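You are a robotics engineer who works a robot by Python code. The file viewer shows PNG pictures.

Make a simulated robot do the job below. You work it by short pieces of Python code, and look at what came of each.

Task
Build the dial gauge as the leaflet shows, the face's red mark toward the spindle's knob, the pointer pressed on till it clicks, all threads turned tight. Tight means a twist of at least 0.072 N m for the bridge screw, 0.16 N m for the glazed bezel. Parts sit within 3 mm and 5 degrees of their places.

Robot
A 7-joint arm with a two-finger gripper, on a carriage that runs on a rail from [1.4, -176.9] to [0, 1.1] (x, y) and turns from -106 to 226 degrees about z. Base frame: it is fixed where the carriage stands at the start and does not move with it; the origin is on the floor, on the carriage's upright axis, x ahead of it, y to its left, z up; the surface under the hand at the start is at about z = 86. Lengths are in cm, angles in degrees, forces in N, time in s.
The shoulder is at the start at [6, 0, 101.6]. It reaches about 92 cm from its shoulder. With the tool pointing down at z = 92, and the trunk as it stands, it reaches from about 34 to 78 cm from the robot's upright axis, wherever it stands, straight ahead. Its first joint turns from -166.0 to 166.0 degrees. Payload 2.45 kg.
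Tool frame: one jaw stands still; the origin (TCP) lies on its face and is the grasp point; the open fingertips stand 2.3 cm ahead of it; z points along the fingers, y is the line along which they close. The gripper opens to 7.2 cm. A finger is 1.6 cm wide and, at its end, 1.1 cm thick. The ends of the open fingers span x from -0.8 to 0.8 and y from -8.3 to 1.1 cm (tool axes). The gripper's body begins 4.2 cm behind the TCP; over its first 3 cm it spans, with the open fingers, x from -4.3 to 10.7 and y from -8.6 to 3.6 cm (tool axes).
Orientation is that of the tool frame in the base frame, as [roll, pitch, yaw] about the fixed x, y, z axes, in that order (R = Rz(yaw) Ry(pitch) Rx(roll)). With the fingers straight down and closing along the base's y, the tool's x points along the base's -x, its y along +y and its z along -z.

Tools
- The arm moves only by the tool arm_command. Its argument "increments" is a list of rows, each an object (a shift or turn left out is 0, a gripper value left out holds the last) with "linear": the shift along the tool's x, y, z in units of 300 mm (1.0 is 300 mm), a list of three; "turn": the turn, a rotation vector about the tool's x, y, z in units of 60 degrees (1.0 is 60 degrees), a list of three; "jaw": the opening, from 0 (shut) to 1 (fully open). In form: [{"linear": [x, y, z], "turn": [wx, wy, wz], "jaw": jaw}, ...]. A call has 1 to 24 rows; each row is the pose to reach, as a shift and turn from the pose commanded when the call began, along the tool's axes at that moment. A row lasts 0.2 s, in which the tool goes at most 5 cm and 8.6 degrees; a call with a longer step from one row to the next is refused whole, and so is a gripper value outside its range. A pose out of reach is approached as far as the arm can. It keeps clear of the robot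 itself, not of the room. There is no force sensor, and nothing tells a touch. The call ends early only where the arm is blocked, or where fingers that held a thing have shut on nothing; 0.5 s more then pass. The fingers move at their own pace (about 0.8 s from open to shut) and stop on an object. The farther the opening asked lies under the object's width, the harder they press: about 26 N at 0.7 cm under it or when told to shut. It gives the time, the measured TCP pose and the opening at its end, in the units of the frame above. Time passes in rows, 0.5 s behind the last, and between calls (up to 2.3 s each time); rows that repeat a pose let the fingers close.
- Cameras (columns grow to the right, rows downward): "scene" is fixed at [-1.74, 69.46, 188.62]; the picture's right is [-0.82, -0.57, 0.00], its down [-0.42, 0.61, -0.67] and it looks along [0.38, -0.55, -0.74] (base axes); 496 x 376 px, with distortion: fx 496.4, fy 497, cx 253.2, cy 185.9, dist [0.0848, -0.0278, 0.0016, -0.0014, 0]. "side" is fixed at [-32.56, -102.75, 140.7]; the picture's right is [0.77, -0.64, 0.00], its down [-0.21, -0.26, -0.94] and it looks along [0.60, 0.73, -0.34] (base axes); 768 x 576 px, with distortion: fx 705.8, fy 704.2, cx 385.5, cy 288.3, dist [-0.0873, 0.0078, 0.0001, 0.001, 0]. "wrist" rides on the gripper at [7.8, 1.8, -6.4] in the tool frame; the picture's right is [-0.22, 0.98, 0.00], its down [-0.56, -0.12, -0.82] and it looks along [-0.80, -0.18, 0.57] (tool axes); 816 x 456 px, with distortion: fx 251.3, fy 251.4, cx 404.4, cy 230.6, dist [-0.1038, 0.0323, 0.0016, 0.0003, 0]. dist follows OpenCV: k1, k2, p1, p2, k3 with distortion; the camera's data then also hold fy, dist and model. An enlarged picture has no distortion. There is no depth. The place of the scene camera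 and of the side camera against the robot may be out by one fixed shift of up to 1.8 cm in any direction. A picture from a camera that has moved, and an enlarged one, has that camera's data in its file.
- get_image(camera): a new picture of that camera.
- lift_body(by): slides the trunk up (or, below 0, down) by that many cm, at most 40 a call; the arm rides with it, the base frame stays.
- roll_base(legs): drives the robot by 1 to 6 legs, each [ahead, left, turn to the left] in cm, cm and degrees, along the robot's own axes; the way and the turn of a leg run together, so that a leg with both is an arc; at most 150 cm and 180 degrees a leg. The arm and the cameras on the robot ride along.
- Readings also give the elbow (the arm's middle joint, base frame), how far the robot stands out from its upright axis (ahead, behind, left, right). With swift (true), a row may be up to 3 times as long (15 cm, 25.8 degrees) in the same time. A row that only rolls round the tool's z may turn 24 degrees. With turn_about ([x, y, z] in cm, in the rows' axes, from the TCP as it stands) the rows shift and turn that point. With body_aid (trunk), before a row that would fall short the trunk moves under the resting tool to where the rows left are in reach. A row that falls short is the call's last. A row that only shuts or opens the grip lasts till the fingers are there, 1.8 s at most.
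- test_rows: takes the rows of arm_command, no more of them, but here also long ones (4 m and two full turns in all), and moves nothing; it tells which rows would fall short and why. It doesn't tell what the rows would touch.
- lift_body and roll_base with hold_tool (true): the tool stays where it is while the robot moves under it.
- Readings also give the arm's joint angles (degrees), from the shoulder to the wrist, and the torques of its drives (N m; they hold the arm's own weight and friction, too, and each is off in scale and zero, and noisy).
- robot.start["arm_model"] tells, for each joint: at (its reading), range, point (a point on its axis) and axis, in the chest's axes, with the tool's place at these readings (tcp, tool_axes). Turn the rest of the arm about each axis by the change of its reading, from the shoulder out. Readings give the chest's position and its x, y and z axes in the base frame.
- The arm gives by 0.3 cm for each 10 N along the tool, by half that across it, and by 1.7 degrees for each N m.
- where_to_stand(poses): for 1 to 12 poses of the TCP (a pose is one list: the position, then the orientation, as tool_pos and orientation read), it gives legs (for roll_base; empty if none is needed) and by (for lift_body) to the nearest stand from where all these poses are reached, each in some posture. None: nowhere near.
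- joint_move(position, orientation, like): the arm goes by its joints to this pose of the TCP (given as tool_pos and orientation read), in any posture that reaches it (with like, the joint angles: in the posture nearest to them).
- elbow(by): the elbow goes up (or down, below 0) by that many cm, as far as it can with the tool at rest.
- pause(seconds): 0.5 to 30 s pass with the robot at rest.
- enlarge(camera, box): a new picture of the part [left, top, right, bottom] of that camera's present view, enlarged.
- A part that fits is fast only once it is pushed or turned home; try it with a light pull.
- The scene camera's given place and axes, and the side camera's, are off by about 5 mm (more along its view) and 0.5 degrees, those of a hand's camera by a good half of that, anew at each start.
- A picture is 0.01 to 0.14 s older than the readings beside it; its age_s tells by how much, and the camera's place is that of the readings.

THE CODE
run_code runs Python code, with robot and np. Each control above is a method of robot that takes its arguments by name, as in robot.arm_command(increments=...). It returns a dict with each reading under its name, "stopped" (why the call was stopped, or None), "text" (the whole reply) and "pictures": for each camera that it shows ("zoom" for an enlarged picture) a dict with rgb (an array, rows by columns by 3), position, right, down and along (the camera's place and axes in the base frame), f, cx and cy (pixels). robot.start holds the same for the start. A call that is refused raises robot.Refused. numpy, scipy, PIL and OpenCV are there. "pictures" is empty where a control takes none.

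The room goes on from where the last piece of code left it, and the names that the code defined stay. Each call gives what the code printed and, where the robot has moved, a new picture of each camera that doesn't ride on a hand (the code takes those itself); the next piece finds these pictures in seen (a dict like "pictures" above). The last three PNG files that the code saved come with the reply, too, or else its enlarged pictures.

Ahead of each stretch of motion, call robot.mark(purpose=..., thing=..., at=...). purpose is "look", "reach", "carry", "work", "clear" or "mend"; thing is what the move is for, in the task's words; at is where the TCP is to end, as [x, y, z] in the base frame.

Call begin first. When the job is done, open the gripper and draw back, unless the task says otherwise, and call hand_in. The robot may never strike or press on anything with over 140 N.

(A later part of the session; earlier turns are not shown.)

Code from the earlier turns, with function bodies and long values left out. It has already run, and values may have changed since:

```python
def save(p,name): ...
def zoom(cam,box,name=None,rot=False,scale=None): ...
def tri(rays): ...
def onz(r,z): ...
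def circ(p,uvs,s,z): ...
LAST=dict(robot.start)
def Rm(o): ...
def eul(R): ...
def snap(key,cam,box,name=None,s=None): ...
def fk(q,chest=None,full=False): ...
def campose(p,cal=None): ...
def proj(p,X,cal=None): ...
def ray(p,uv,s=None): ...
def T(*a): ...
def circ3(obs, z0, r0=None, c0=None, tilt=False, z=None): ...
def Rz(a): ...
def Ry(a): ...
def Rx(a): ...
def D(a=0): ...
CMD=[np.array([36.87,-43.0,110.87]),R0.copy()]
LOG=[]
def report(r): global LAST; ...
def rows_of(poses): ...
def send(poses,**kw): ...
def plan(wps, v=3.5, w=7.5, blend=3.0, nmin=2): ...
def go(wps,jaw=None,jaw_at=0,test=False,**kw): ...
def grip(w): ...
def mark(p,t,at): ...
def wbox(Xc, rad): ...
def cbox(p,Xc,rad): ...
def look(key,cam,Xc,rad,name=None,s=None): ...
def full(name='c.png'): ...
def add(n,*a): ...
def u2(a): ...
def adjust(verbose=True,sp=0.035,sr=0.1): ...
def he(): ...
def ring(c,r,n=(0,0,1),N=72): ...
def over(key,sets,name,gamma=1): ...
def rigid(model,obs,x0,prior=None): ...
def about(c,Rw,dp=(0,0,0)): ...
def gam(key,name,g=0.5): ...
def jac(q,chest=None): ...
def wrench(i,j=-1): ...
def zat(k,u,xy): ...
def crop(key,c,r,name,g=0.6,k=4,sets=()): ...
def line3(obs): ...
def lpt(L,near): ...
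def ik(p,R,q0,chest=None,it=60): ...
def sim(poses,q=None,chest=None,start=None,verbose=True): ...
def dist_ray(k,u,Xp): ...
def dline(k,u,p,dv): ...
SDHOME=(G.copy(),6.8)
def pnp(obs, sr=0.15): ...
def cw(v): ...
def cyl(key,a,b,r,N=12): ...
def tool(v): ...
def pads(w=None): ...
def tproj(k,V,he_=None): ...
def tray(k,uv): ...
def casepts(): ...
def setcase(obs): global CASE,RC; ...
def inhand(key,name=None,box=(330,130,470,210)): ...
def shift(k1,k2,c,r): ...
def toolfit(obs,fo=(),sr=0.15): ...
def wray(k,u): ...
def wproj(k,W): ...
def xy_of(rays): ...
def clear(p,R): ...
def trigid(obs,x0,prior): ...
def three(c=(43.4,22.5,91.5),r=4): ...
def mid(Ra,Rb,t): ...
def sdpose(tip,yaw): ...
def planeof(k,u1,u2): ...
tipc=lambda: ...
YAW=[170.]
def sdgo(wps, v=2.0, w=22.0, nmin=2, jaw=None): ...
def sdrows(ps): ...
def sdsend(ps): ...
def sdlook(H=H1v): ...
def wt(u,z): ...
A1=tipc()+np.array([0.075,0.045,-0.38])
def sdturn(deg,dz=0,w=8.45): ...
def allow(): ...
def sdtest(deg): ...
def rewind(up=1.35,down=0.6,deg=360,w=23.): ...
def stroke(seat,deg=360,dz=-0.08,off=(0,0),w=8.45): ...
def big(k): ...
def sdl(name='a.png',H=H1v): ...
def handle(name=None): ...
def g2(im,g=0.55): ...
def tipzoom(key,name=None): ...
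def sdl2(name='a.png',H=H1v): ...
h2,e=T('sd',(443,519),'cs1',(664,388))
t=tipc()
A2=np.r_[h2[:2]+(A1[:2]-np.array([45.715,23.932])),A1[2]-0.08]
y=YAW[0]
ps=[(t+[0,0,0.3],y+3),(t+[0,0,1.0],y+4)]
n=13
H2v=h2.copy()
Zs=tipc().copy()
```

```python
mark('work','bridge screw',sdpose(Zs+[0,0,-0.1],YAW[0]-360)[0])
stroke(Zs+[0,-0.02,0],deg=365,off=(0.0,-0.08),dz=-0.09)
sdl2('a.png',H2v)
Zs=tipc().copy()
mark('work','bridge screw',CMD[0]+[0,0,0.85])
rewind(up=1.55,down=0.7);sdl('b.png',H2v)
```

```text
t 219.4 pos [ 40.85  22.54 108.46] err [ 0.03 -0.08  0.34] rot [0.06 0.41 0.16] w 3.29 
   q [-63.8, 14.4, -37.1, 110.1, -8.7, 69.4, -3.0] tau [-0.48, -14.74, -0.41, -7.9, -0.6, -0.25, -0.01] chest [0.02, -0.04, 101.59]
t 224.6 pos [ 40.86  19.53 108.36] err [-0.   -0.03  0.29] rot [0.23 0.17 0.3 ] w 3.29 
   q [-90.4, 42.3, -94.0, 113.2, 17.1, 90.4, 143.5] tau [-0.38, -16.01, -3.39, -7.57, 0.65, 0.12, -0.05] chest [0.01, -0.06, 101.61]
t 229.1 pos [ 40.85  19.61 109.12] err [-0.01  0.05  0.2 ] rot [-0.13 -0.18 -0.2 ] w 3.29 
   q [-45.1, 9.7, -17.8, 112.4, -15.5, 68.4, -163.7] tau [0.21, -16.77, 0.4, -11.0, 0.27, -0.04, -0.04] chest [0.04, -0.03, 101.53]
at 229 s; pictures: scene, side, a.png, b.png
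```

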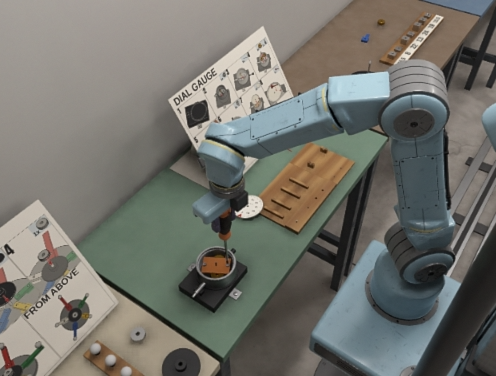

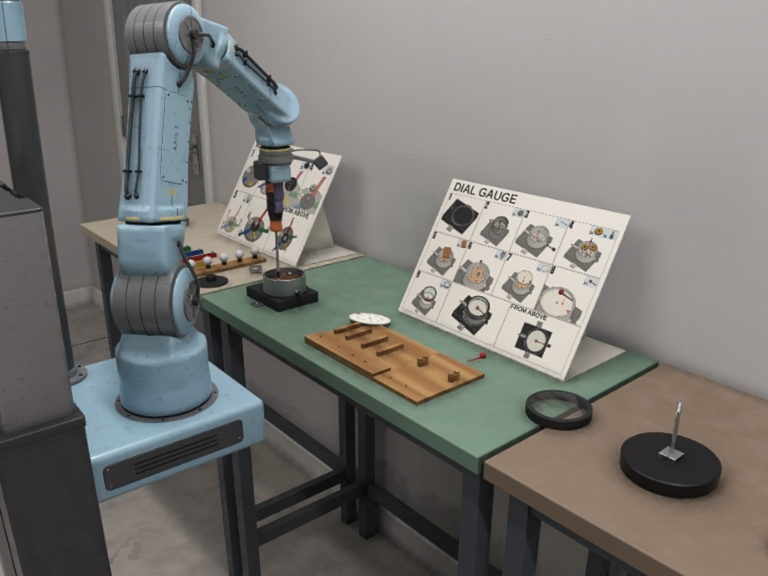

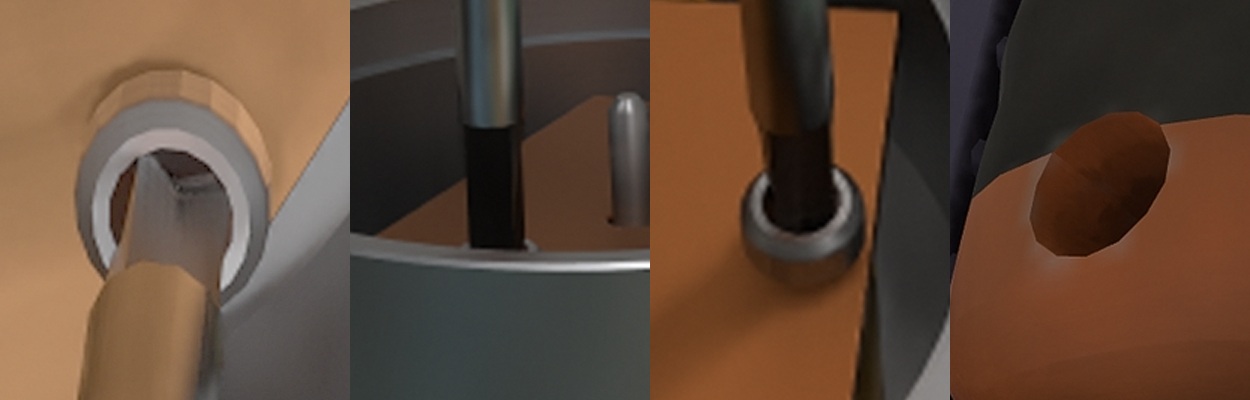

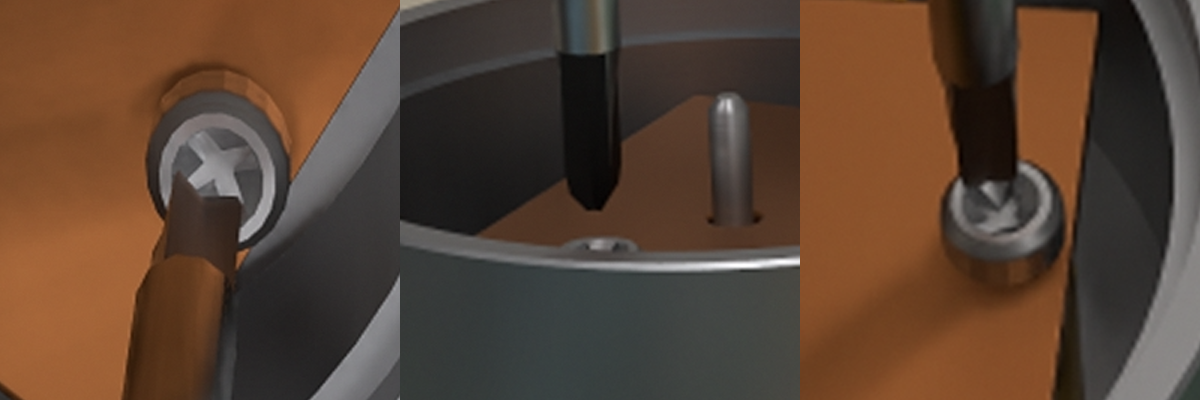

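```python
mark('work','bridge screw',sdpose(Zs+[0,0,-0.1],YAW[0]-360)[0])
stroke(Zs,deg=360,off=(0.0,-0.07),dz=-0.09)
sdl2('a.png',H2v);allow()
Zs=tipc().copy()
mark('work','bridge screw',CMD[0]+[0,0,0.85])
rewind(up=1.65,down=0.8);sdl('b.png',H2v)
```

```text
t 234.4 pos [ 40.94  22.77 108.36] err [-0.06  0.14  0.33] rot [0.   0.1  0.03] w 3.29 
   q [-70.0, 16.0, -45.0, 109.9, -6.2, 70.0, 0.6] tau [0.03, -14.74, -0.74, -8.32, 0.02, -0.23, 0.02] chest [0.03, -0.12, 101.55]
t 239.2 pos [ 40.92  19.44 108.32] err [ 0.06 -0.12  0.34] rot [0.06 0.4  0.5 ] w 3.29 
   q [-89.1, 49.0, -99.3, 113.0, 18.6, 98.5, 134.0] tau [0.2, -17.45, -3.9, -5.35, 0.66, 0.02, -0.04] chest [0.07, -0.1, 101.57]
["joints allow a turn about the tool's z of: [100.0, -360.0]"]
t 243.8 pos [ 40.91  19.47 108.9 ] err [ 0.05 -0.09  0.07] rot [ 0.13  0.18 -0.1 ] w 3.29 
   q [-46.9, 10.1, -20.2, 112.5, -14.5, 68.3, -164.9] tau [0.08, -15.68, 0.14, -10.33, 0.39, -0.14, -0.06] chest [0.04, -0.08, 101.7]
at 244 s; pictures: scene, side, a.png, b.png
```

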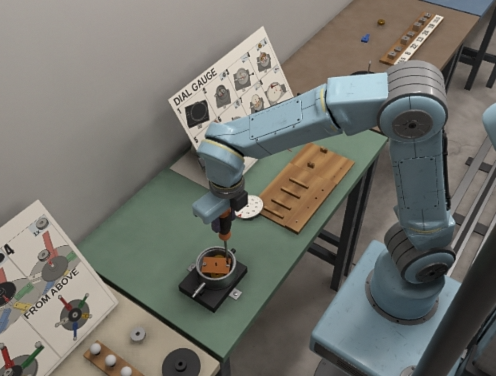

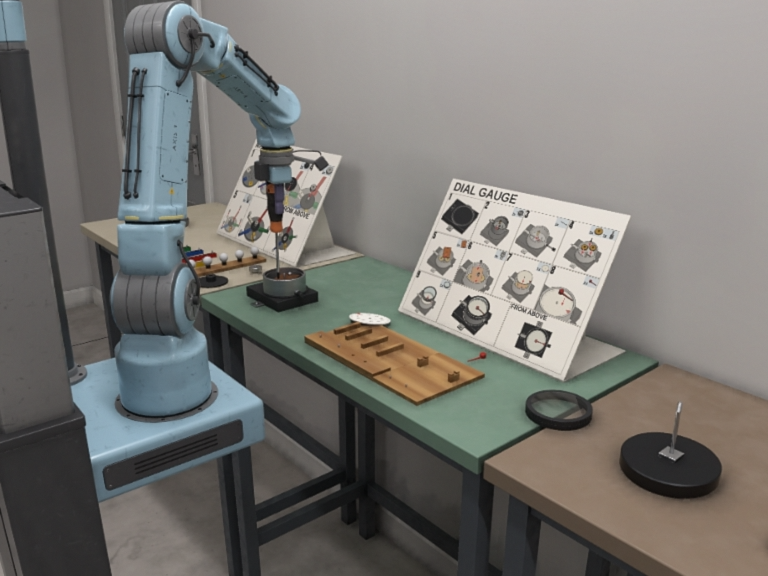

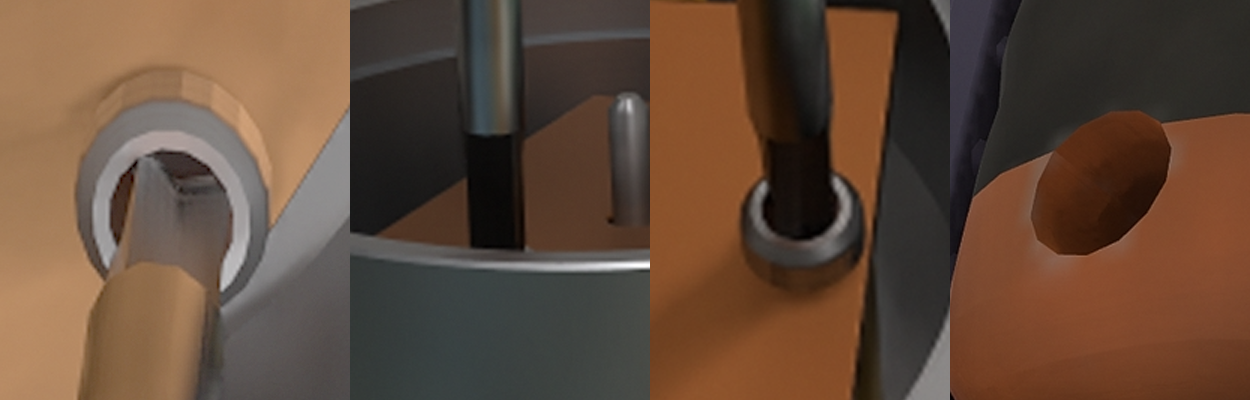

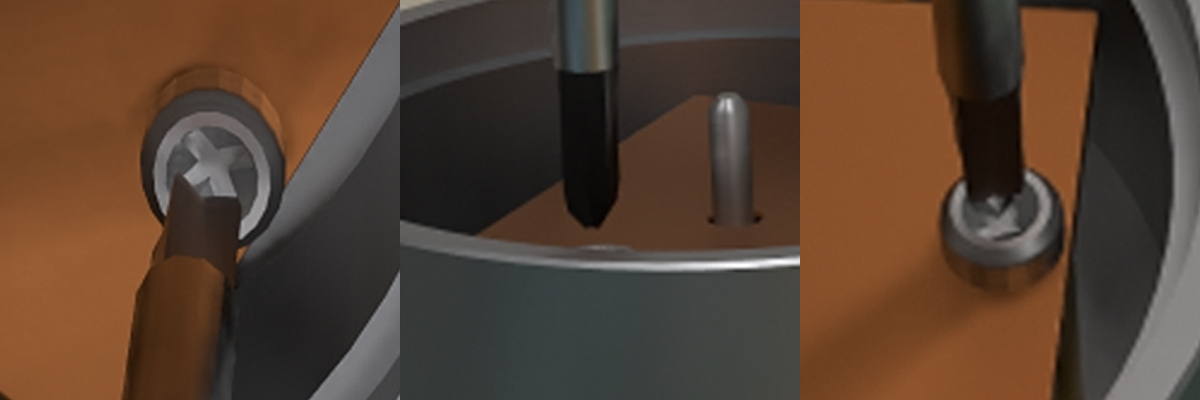

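```python
mark('work','bridge screw',sdpose(Zs+[0,0,-0.15],YAW[0]-345)[0])
stroke(Zs+[0,0,-0.02],deg=345,off=(0.04,-0.05),dz=-0.15)
sdl2('a.png',H2v);allow()
```

```text
t 249.1 pos [ 41.04  22.58 108.29] err [ 0.02 -0.05  0.41] rot [0.  0.2 0.2] w 3.29 
   q [-73.7, 17.4, -50.2, 110.0, -4.0, 70.3, -1.2] tau [-0.04, -13.75, -1.36, -8.1, -0.07, -0.32, -0.02] chest [0.01, -0.08, 101.7]
t 253.5 pos [ 41.26  19.43 108.23] err [-0.   -0.14  0.42] rot [0.17 0.32 0.5 ] w 3.29 
   q [-88.0, 50.1, -99.3, 112.5, 19.1, 99.7, 117.8] tau [-0.64, -16.08, -2.86, -5.2, 0.63, 0.24, -0.04] chest [0.03, -0.11, 101.72]
["joints allow a turn about the tool's z of: [120.0, -350.0]"]
at 253 s; pictures: scene, side, a.png
```

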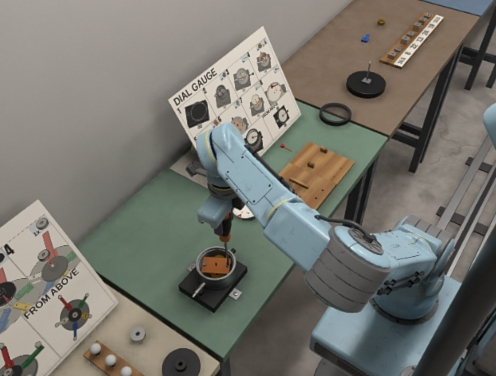

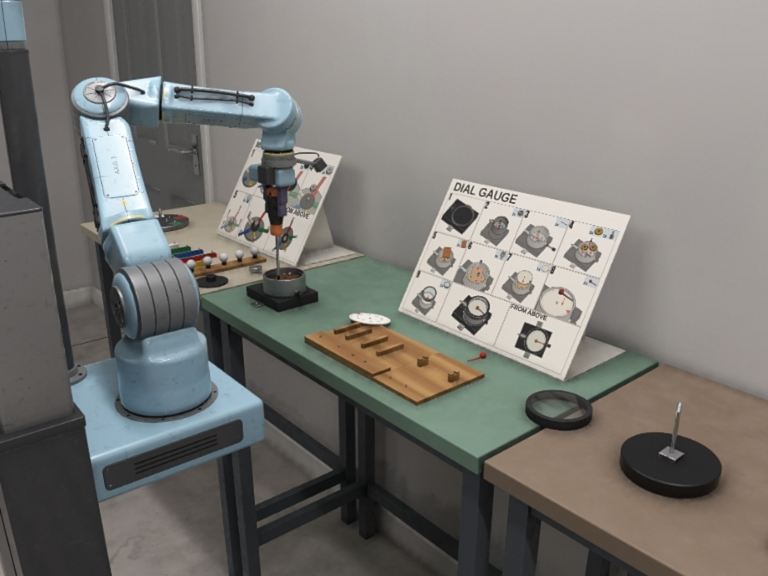

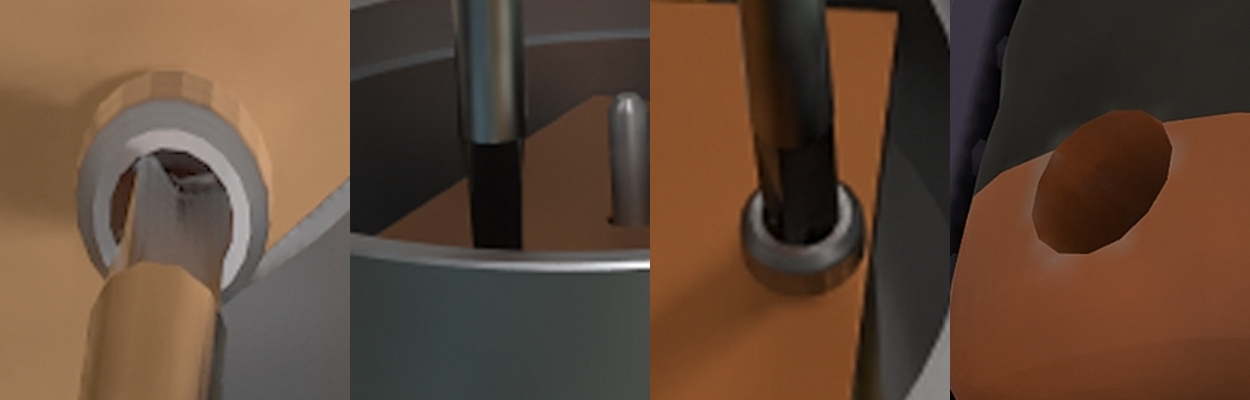

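```python
mark('work','bridge screw',sdpose(tipc(),YAW[0]-60)[0])
for k,d_ in enumerate((35,20)):
    sdturn(d_,-0.01)
    sdl2('ab'[k]+'.png',H2v)
    if LAST['joint torques'][6]>0.17: break
allow()
```

```text
t 255.0 pos [ 40.36  19.59 108.15] err [ 0.01 -0.13  0.35] rot [0.36 0.03 0.8 ] w 3.29 
   q [-87.3, 59.1, -107.3, 114.2, 19.0, 111.5, 139.8] tau [0.5, -17.99, -4.21, -4.99, 0.66, 0.17, 0.22] chest [0.0, -0.11, 101.72]
["joints allow a turn about the tool's z of: [80.0, -360.0]"]
at 255 s; pictures: scene, side, a.png
```

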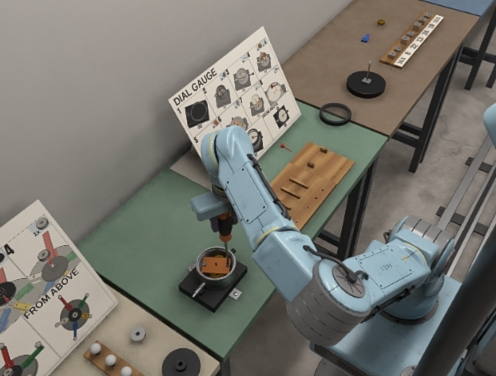

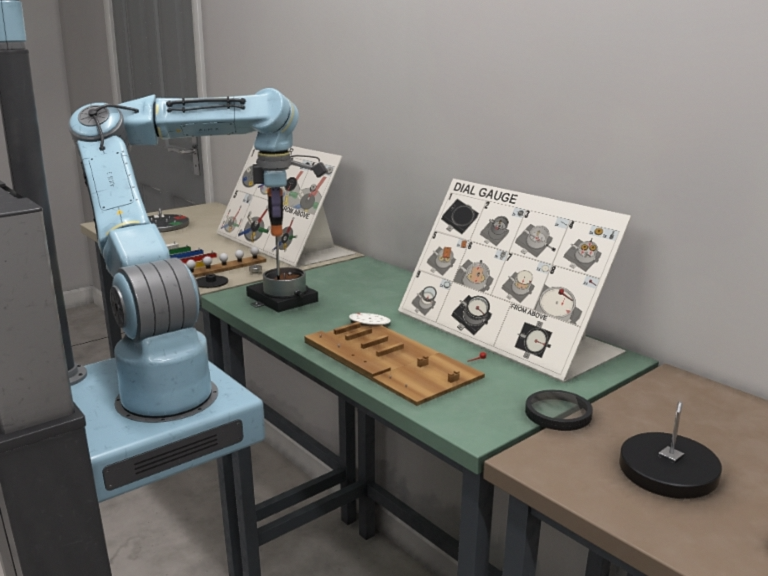

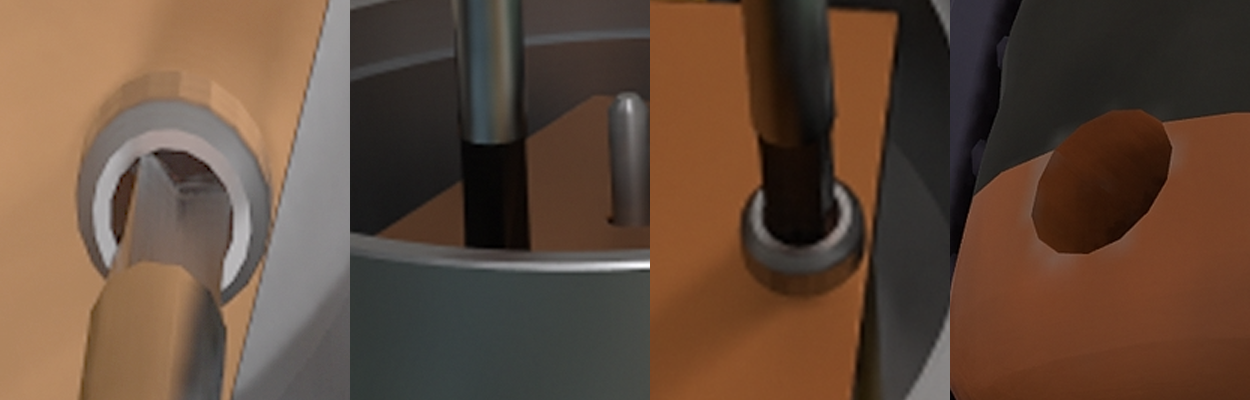

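```python
print(SDHOME)
hS=u2(6.8);hS=np.r_[hS[:2],0.]
def Rlay(th): return Rz(6.8)@Ry(-(90-th))@D(180)
print(Rlay(40).round(2))
TIP=np.array([-0.06,-1.54,17.0])
def laypose(th,phi,drag,piv=1.0):
    # hand pitched th below level, screwdriver at phi, tip on the table
    R=Rlay(th);tip=np.array([57.2,12.35,86.2])+drag*hS
    pv=tip+(TIP[2]-piv)*(-np.cos(np.radians(phi))*hS+np.array([0,0,np.sin(np.radians(phi))]))
    return (pv-R@np.array([0,-1.64,piv]),R)
for th in (38,45,52):
    a=laypose(th,th,1.5)
    wps=[(CMD[0]+[0,0,3.5],D(YAW[0]+4)),(np.array([42,14,108.]),mid(CMD[1],a[1],0.6)),(a[0]+[0,0,0.7],a[1])]+[laypose(th,ph,1.5*(ph-6)/(th-6)) for ph in (30,20,12,6)]
    print(th);sim(wps);go(wps,test=True)
```

```text
(array([42.35, 10.5 , 87.38]), 6.8)
[[ 0.64  0.12  0.76]
 [ 0.08 -0.99  0.09]
 [ 0.77 -0.   -0.64]]
38
[ 40.35   19.717 111.3  ] [ -88.   55. -108.  110.   15.  113.  139.] elbow [ 11.  33. 126.] wrist [ 40.  20. 129.] 
[ 42.  14. 108.] [ -91.   65. -118.  133.   53.   84.  112.] elbow [  9.  36. 120.] wrist [ 33.  14. 123.] 
[45.582  9.313 97.366] [-77.  74. -98. 150. 102.  90.  62.] elbow [ 18.  37. 113.] wrist [ 31.   8. 109.] LIMIT
[43.97   9.121 94.816] [-77.  77. -94. 154. 106.  93.  58.] elbow [ 18.  38. 111.] wrist [ 30.   7. 106.] LIMIT
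[42.334  8.926 92.288] [-77.  80. -89. 157. 110.  98.  55.] elbow [ 19.  38. 109.] wrist [ 28.   7. 103.] LIMIT
[41.351  8.808 90.142] [-77.  83. -85. 159. 114. 101.  53.] elbow [ 19.  38. 106.] wrist [ 27.   7. 101.] LIMIT
[40.811  8.744 88.488] [-77.  86. -81. 160. 117. 103.  52.] elbow [ 19.  38. 104.] wrist [ 27.   7. 100.] LIMIT
14 would fall short: row 10, 11, 12, 13, 14 (row 10: joint 4 at its end (1 is at the shoulder); short by 2.7 cm and 6.0 degrees; the last pose is in reach with the trunk moved by -25.0 cm; with body_aid the robot looks for a place from which the rows are in reach)
45
[ 40.35   19.717 111.3  ] [ -88.   55. -108.  110.   15.  113.  139.] elbow [ 11.  33. 126.] wrist [ 40.  20. 129.] 
[ 42.  14. 108.] [ -91.   63. -116.  130.   49.   85.  114.] elbow [  9.  35. 122.] wrist [ 34.  14. 124.] 
[46.947  9.476 98.921] [-77.  69. -99. 144.  92.  83.  70.] elbow [ 18.  36. 117.] wrist [ 34.   8. 112.] 
[43.85   9.106 94.907] [-78.  72. -94. 151.  99.  87.  62.] elbow [ 18.  37. 115.] wrist [ 31.   8. 108.] LIMIT
[42.297  8.921 92.379] [-77.  75. -90. 154. 103.  90.  58.] elbow [ 18.  37. 113.] wrist [ 30.   7. 105.] LIMIT
[41.381  8.812 90.234] [-77.  77. -86. 156. 107.  93.  56.] elbow [ 19.  38. 110.] wrist [ 29.   7. 103.] LIMIT
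[40.892  8.754 88.58 ] [-76.  80. -83. 157. 110.  96.  54.] elbow [ 19.  38. 108.] wrist [ 28.   7. 101.] LIMIT
14 would fall short: row 11, 12, 13, 14 (row 11: joint 4 at its end (1 is at the shoulder); short by 3.1 cm and 0.0 degrees; the last pose is in reach with the trunk moved by -20.0 cm; with body_aid the robot looks for a place from which the rows are in reach)
52
[ 40.35   19.717 111.3  ] [ -88.   55. -108.  110.   15.  113.  139.] elbow [ 11.  33. 126.] wrist [ 40.  20. 129.] 
[ 42.  14. 108.] [ -90.   61. -115.  128.   44.   87.  116.] elbow [ 10.  35. 123.] wrist [ 35.  14. 125.] 
[ 48.491   9.66  100.296] [ -76.   64. -100.  137.   82.   78.   79.] elbow [ 18.  34. 120.] wrist [ 37.   8. 115.] 
[43.801  9.101 94.988] [-78.  68. -95. 148.  91.  81.  68.] elbow [ 18.  36. 117.] wrist [ 33.   8. 109.] LIMIT
[42.307  8.922 92.46 ] [-77.  70. -91. 151.  95.  83.  64.] elbow [ 18.  36. 116.] wrist [ 31.   8. 107.] LIMIT
[41.437  8.819 90.315] [-76.  73. -87. 153.  99.  86.  60.] elbow [ 19.  37. 114.] wrist [ 30.   8. 105.] LIMIT
[40.982  8.765 88.66 ] [-76.  75. -84. 154. 102.  88.  59.] elbow [ 19.  37. 112.] wrist [ 30.   7. 103.] LIMIT
14 would fall short: row 11, 12, 13, 14 (row 11: joint 4 at its end (1 is at the shoulder); short by 0.5 cm and 0.0 degrees; the last pose is in reach with the trunk moved by -15.0 cm; with body_aid the robot looks for a place from which the rows are in reach)
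at 255 s; pictures: scene, side
```

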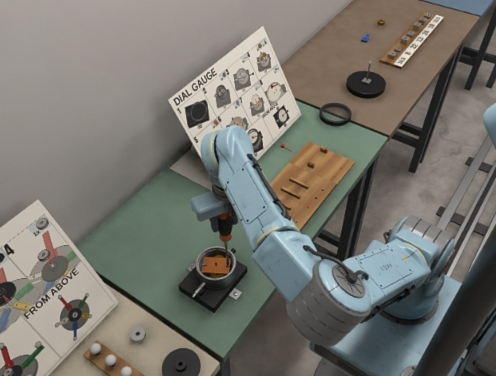

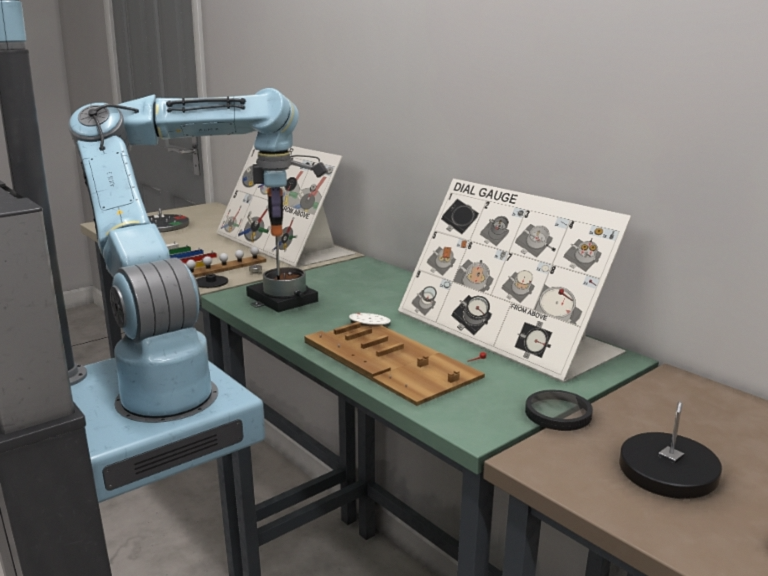

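```python
t=tipc();y=YAW[0]
mark('carry','screwdriver',laypose(40,6,0)[0])
sdsend([(t+[0,0,0.3],y+3),(t+[0,0,1.2],y+4),(t+[0,0,3],y+10),(t+[0,0,4.2],y+16)])
look('cs1','scene',(43.45,22.5,91.7),5,'a.png')
r=robot.roll_base(legs=[[0.12,-15,0]])
print(r['text'])
CMD[0]=np.array(r['tool_pos'],float);report(r)
```

```text
t 256.2 pos [ 40.73  19.63 112.06] err [-0.03  0.05  0.06] rot [-0.22 -0.05 -0.2 ] w 3.29 
   q [-88.8, 51.9, -106.0, 108.9, 13.6, 109.7, 132.1] tau [0.16, -18.93, -5.74, -7.74, 0.4, 0.11, 0.07] chest [0.05, -0.07, 101.71]
clock: 257.8
tool_pos: [41.05, 4.44, 112.02]
orientation: [179.7, -0.1, -13.1]
gripper_width: 3.29
joint angles: [-88.8, 51.8, -105.9, 108.9, 13.6, 109.5, 131.8]
joint torques: [0.33, -19.4, -5.71, -7.59, 0.47, 0.06, -0.13]
elbow: [10.52, 16.09, 127.72]
trunk travel left (down, up): [-49.9, 9.1]
robot x, y, heading: [0.02, -15.06, -0.5]
stands out: [50.9, 22.8, 39.6, 183.0]
chest position: [0.08, -15.02, 101.67]
chest axes: [[1.0, -0.004, 0.0], [0.004, 1.0, 0.0001], [0.0, -0.0001, 1.0]]
t 257.8 pos [ 41.05   4.44 112.02] err [0. 0. 0.] rot [-0.31 -0.03 -0.1 ] w 3.29 
   q [-88.8, 51.8, -105.9, 108.9, 13.6, 109.5, 131.8] tau [0.33, -19.4, -5.71, -7.59, 0.47, 0.06, -0.13] chest [0.08, -15.02, 101.67]
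at 258 s; pictures: scene, side, a.png
```

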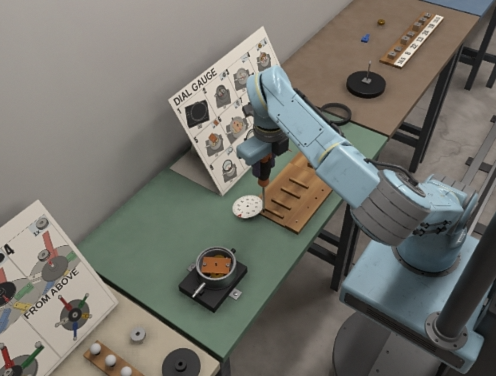

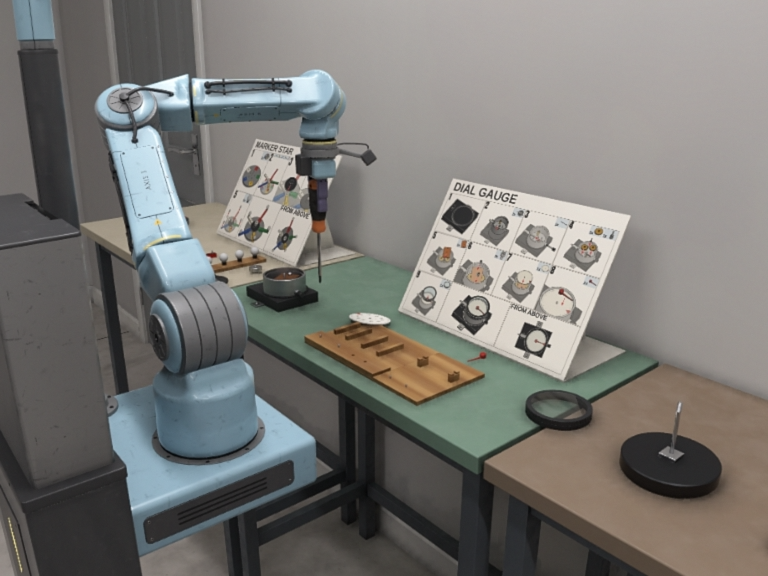

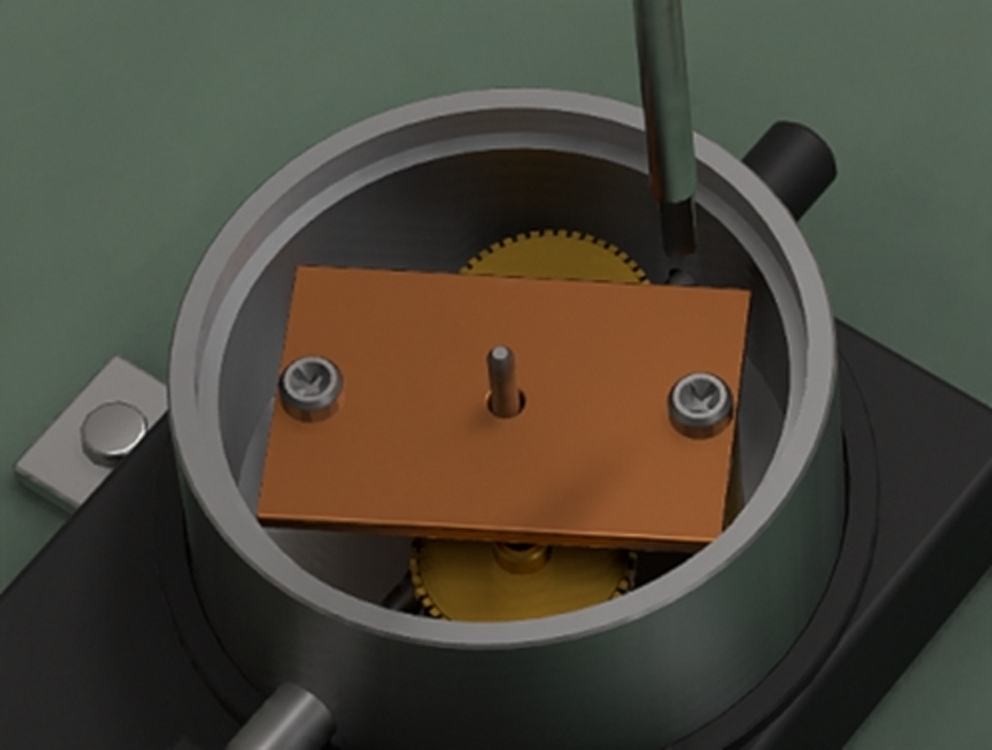

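```python
t=tipc();print(t)
look('sd','side',t+[0,0,1],2.5,'b.png');look('sc','scene',t+[0,0,1],2.5,'c.png')
for th in (38,):
    a=laypose(th,th,1.5)
    wps=[(np.array([43.5,8,104.]),mid(CMD[1],a[1],0.6)),(a[0]+[0,0,0.7],a[1])]+[laypose(th,ph,1.5*(ph-6)/(th-6)) for ph in (30,20,12,6)]
    print(th);sim(wps);go(wps,test=True)
    for p,R,_ in plan(wps[:2]): print((p+R@TIP).round(1),end=' ')
```

```text
[41.338  5.954 95.02 ]
38
[ 43.5   8.  104. ] [ -95.   74. -111.  127.   60.   85.  119.] elbow [  6.  24. 114.] wrist [ 34.   8. 120.] 
[45.582  9.313 97.366] [ -96.   93. -106.  137.   96.   81.  105.] elbow [  5.  26. 100.] wrist [ 31.   8. 109.] 
[43.97   9.121 94.816] [ -98.   97. -104.  140.  100.   82.  105.] elbow [ 4. 25. 98.] wrist [ 30.   7. 106.] 
[42.334  8.926 92.288] [-101.  100. -101.  143.  103.   82.  106.] elbow [ 2. 25. 95.] wrist [ 28.   7. 103.] 
[41.351  8.808 90.142] [-103.  104.  -98.  145.  106.   83.  108.] elbow [ 1. 24. 93.] wrist [ 27.   7. 101.] 
[40.811  8.744 88.488] [-104.  106.  -96.  145.  108.   83.  109.] elbow [ 0. 24. 91.] wrist [ 27.   7. 100.] 
13 every row is in reach
[42.3  6.2 94.4] [44.1  6.8 93.2] [46.4  7.5 92. ] [48.6  8.3 90.9] [50.8  9.2 90. ] [52.9 10.1 89.2] [55.  10.8 88.3] [56.9 11.6 87.5] [58.1 12.1 87.1] [58.7 12.4 86.9]
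at 258 s; pictures: scene, side, b.png, c.png
```

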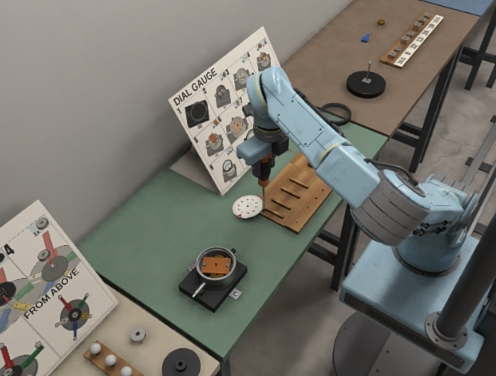

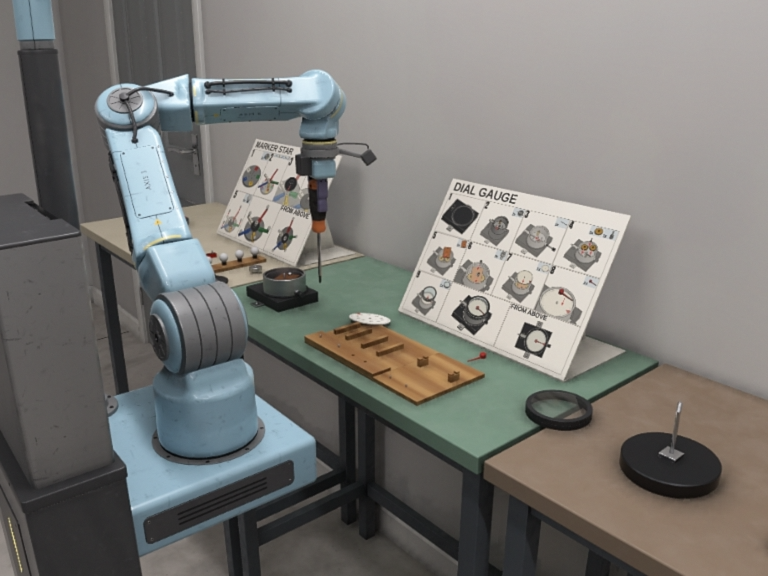

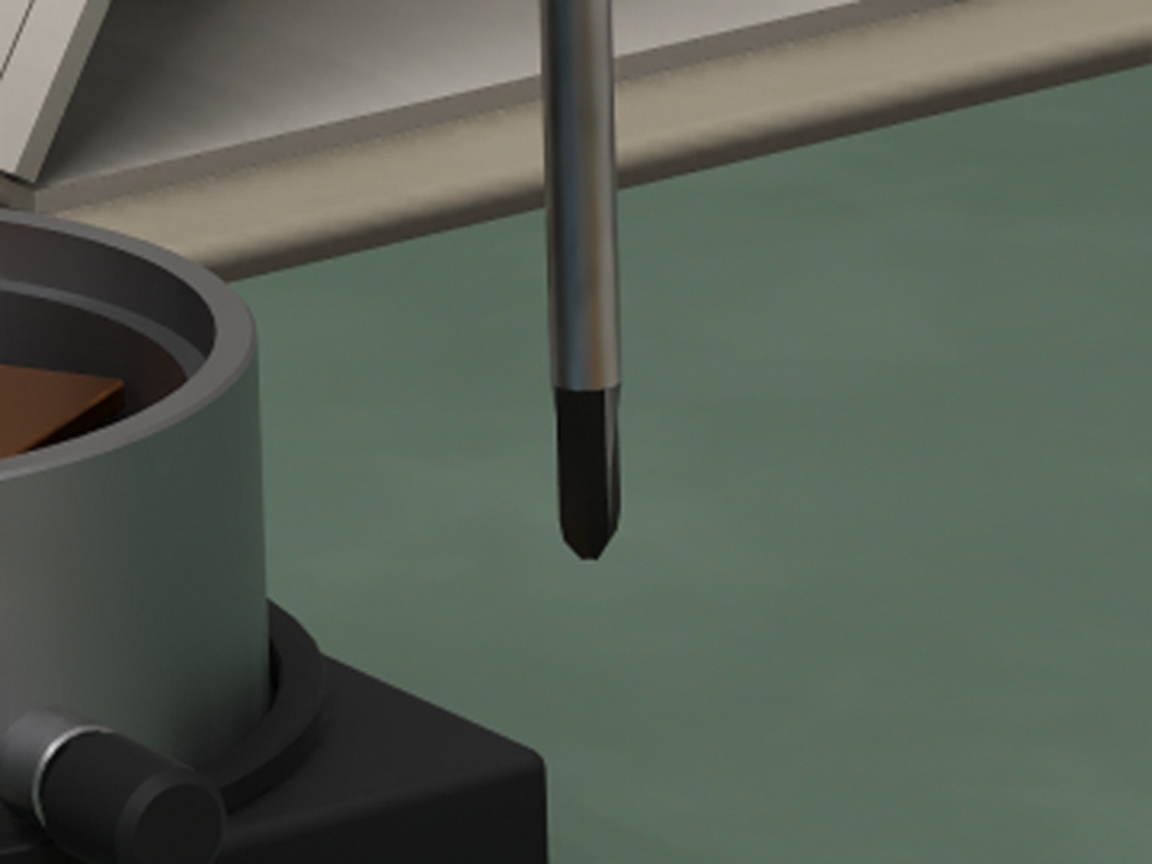

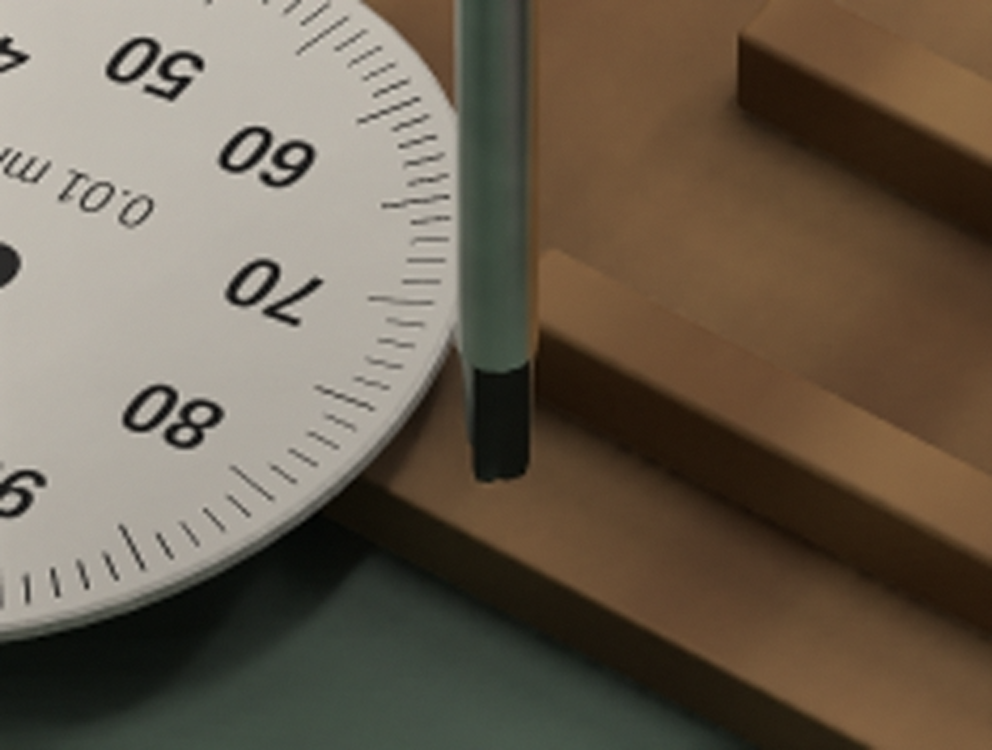

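```python
m,e=T('sd',(591,558),'sc',(501,474));print(m,e,m-tipc())
CMD[1]=Rz(-0.2)@CMD[1];CMD[0]=CMD[0]+np.r_[0.5*(m-tipc()-[0.04,0.01,0])[:2],-0.02]
th=38
a=laypose(th,th,1.5)
mark('carry','screwdriver',laypose(th,5,0)[0])
go([(np.array([43.5,8,104.]),mid(CMD[1],a[1],0.6)),(a[0]+[0,0,0.5],a[1])])
i0=len(LOG)-1
go([laypose(th,ph,1.5*(ph-6)/(th-6)) for ph in (36,30,24,18)],v=1.3)
print(wrench(i0))
look('sd','side',(47,10,90),11,'b.png');look('sc','scene',(47,10,89),11,'c.png');full('a.png')
```

```text
[41.372  5.955 94.875] [0.002, 0.002] [ 0.034  0.001 -0.145]
t 260.7 pos [45.55  9.28 97.19] err [-0.03 -0.03  0.02] rot [-0.48 -0.16 -0.13] w 3.29 
   q [-96.7, 93.3, -106.0, 137.2, 96.7, 80.4, 105.4] tau [-0.45, -21.8, -6.95, -2.17, 1.2, -0.13, 0.14] chest [0.09, -15.06, 101.67]
t 262.6 pos [42.03  8.86 91.94] err [-0.03 -0.03  0.18] rot [-0.11 -1.12  0.08] w 3.09 
   q [-102.4, 101.1, -99.9, 143.9, 104.9, 80.9, 106.5] tau [-0.12, -21.22, -4.46, 0.03, 0.17, 0.25, 0.01] chest [0.2, -15.04, 101.68]
[ 4.31  6.77  4.25 -0.59 -0.36 -1.06]
at 263 s; pictures: scene, side, b.png, c.png, a.png
```

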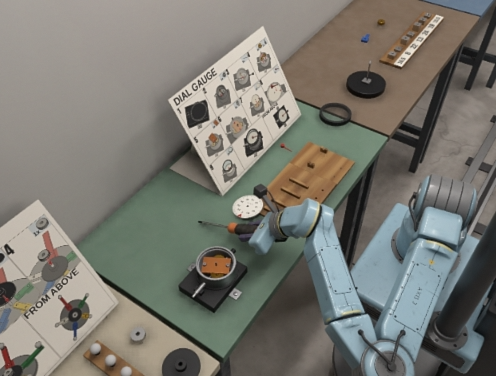

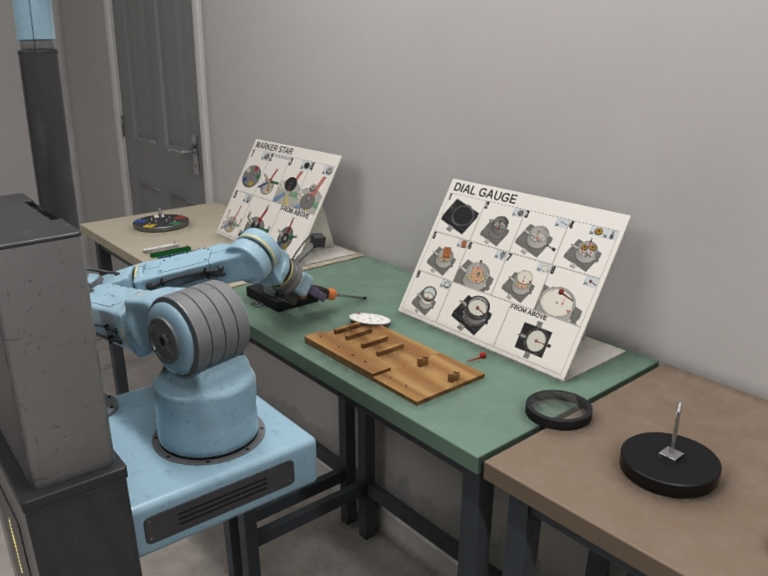

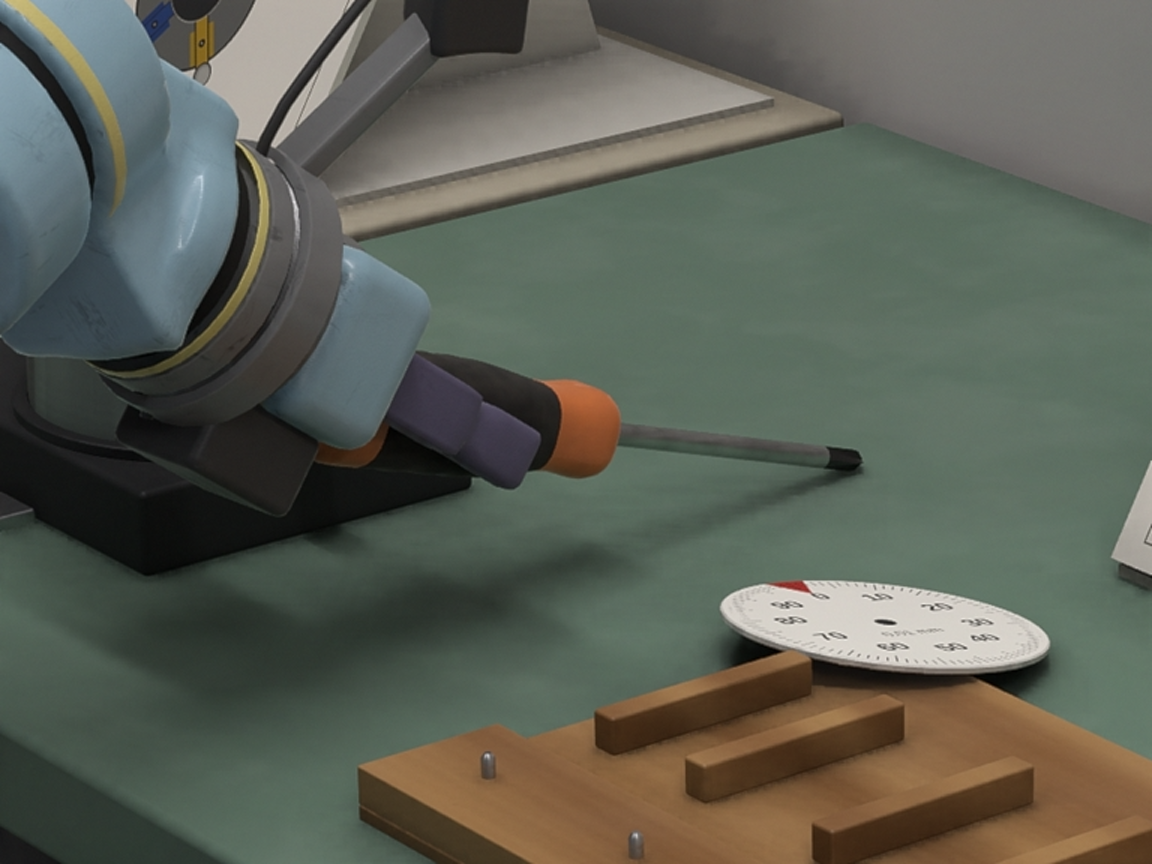

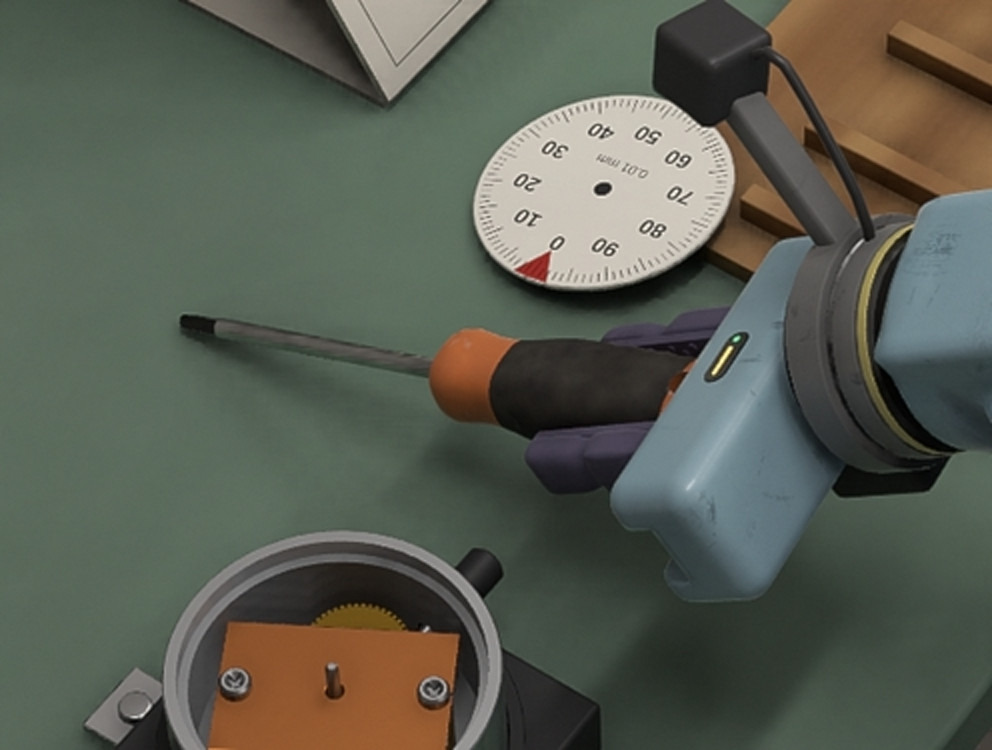

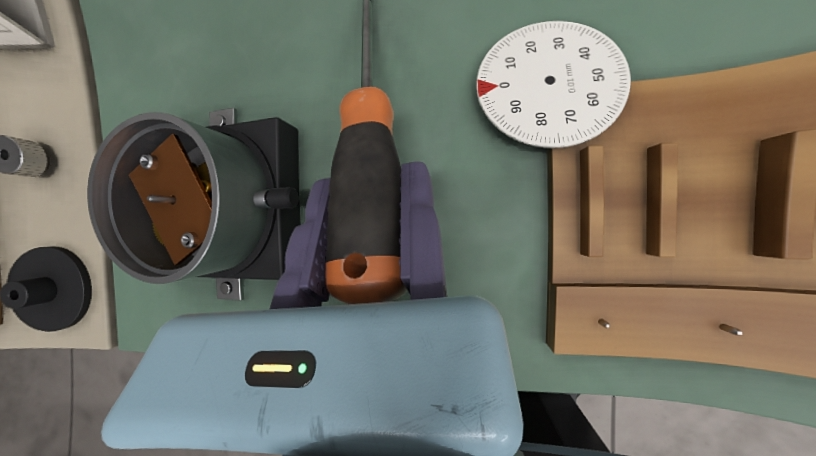

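```python
go([laypose(th,ph,max(0,1.5*(ph-6)/(th-6))) for ph in (12,8,5.0)],v=1.3)
print(wrench(i0))
look('sd','side',(44,10,88),7,'b.png')
mark('clear','screwdriver',CMD[0]+[0,0,3])
grip(4.4)
look('sc','scene',(47,10,89),11,'c.png');full('a.png')
```

```text
t 263.8 pos [40.8   8.59 88.36] err [ 0.02 -0.15  0.15] rot [-0.05 -1.11  0.06] w 3.18 
   q [-105.5, 103.9, -93.4, 145.4, 111.8, 78.3, 107.9] tau [-0.08, -21.32, -4.83, 0.88, 0.04, 0.12, -0.1] chest [0.2, -15.04, 101.68]
[ 6.17  9.16  1.59 -0.64 -0.55 -1.32]
t 264.5 pos [40.81  8.67 88.22] err [ 0.03 -0.07  0.01] rot [-0.2   0.08  0.16] w 4.43 
   q [-105.1, 103.1, -93.4, 145.1, 110.9, 78.6, 107.5] tau [-0.66, -20.64, -5.83, 1.76, 1.16, -0.2, 0.1] chest [0.21, -15.03, 101.68]
at 265 s; pictures: scene, side, b.png, c.png, a.png
```

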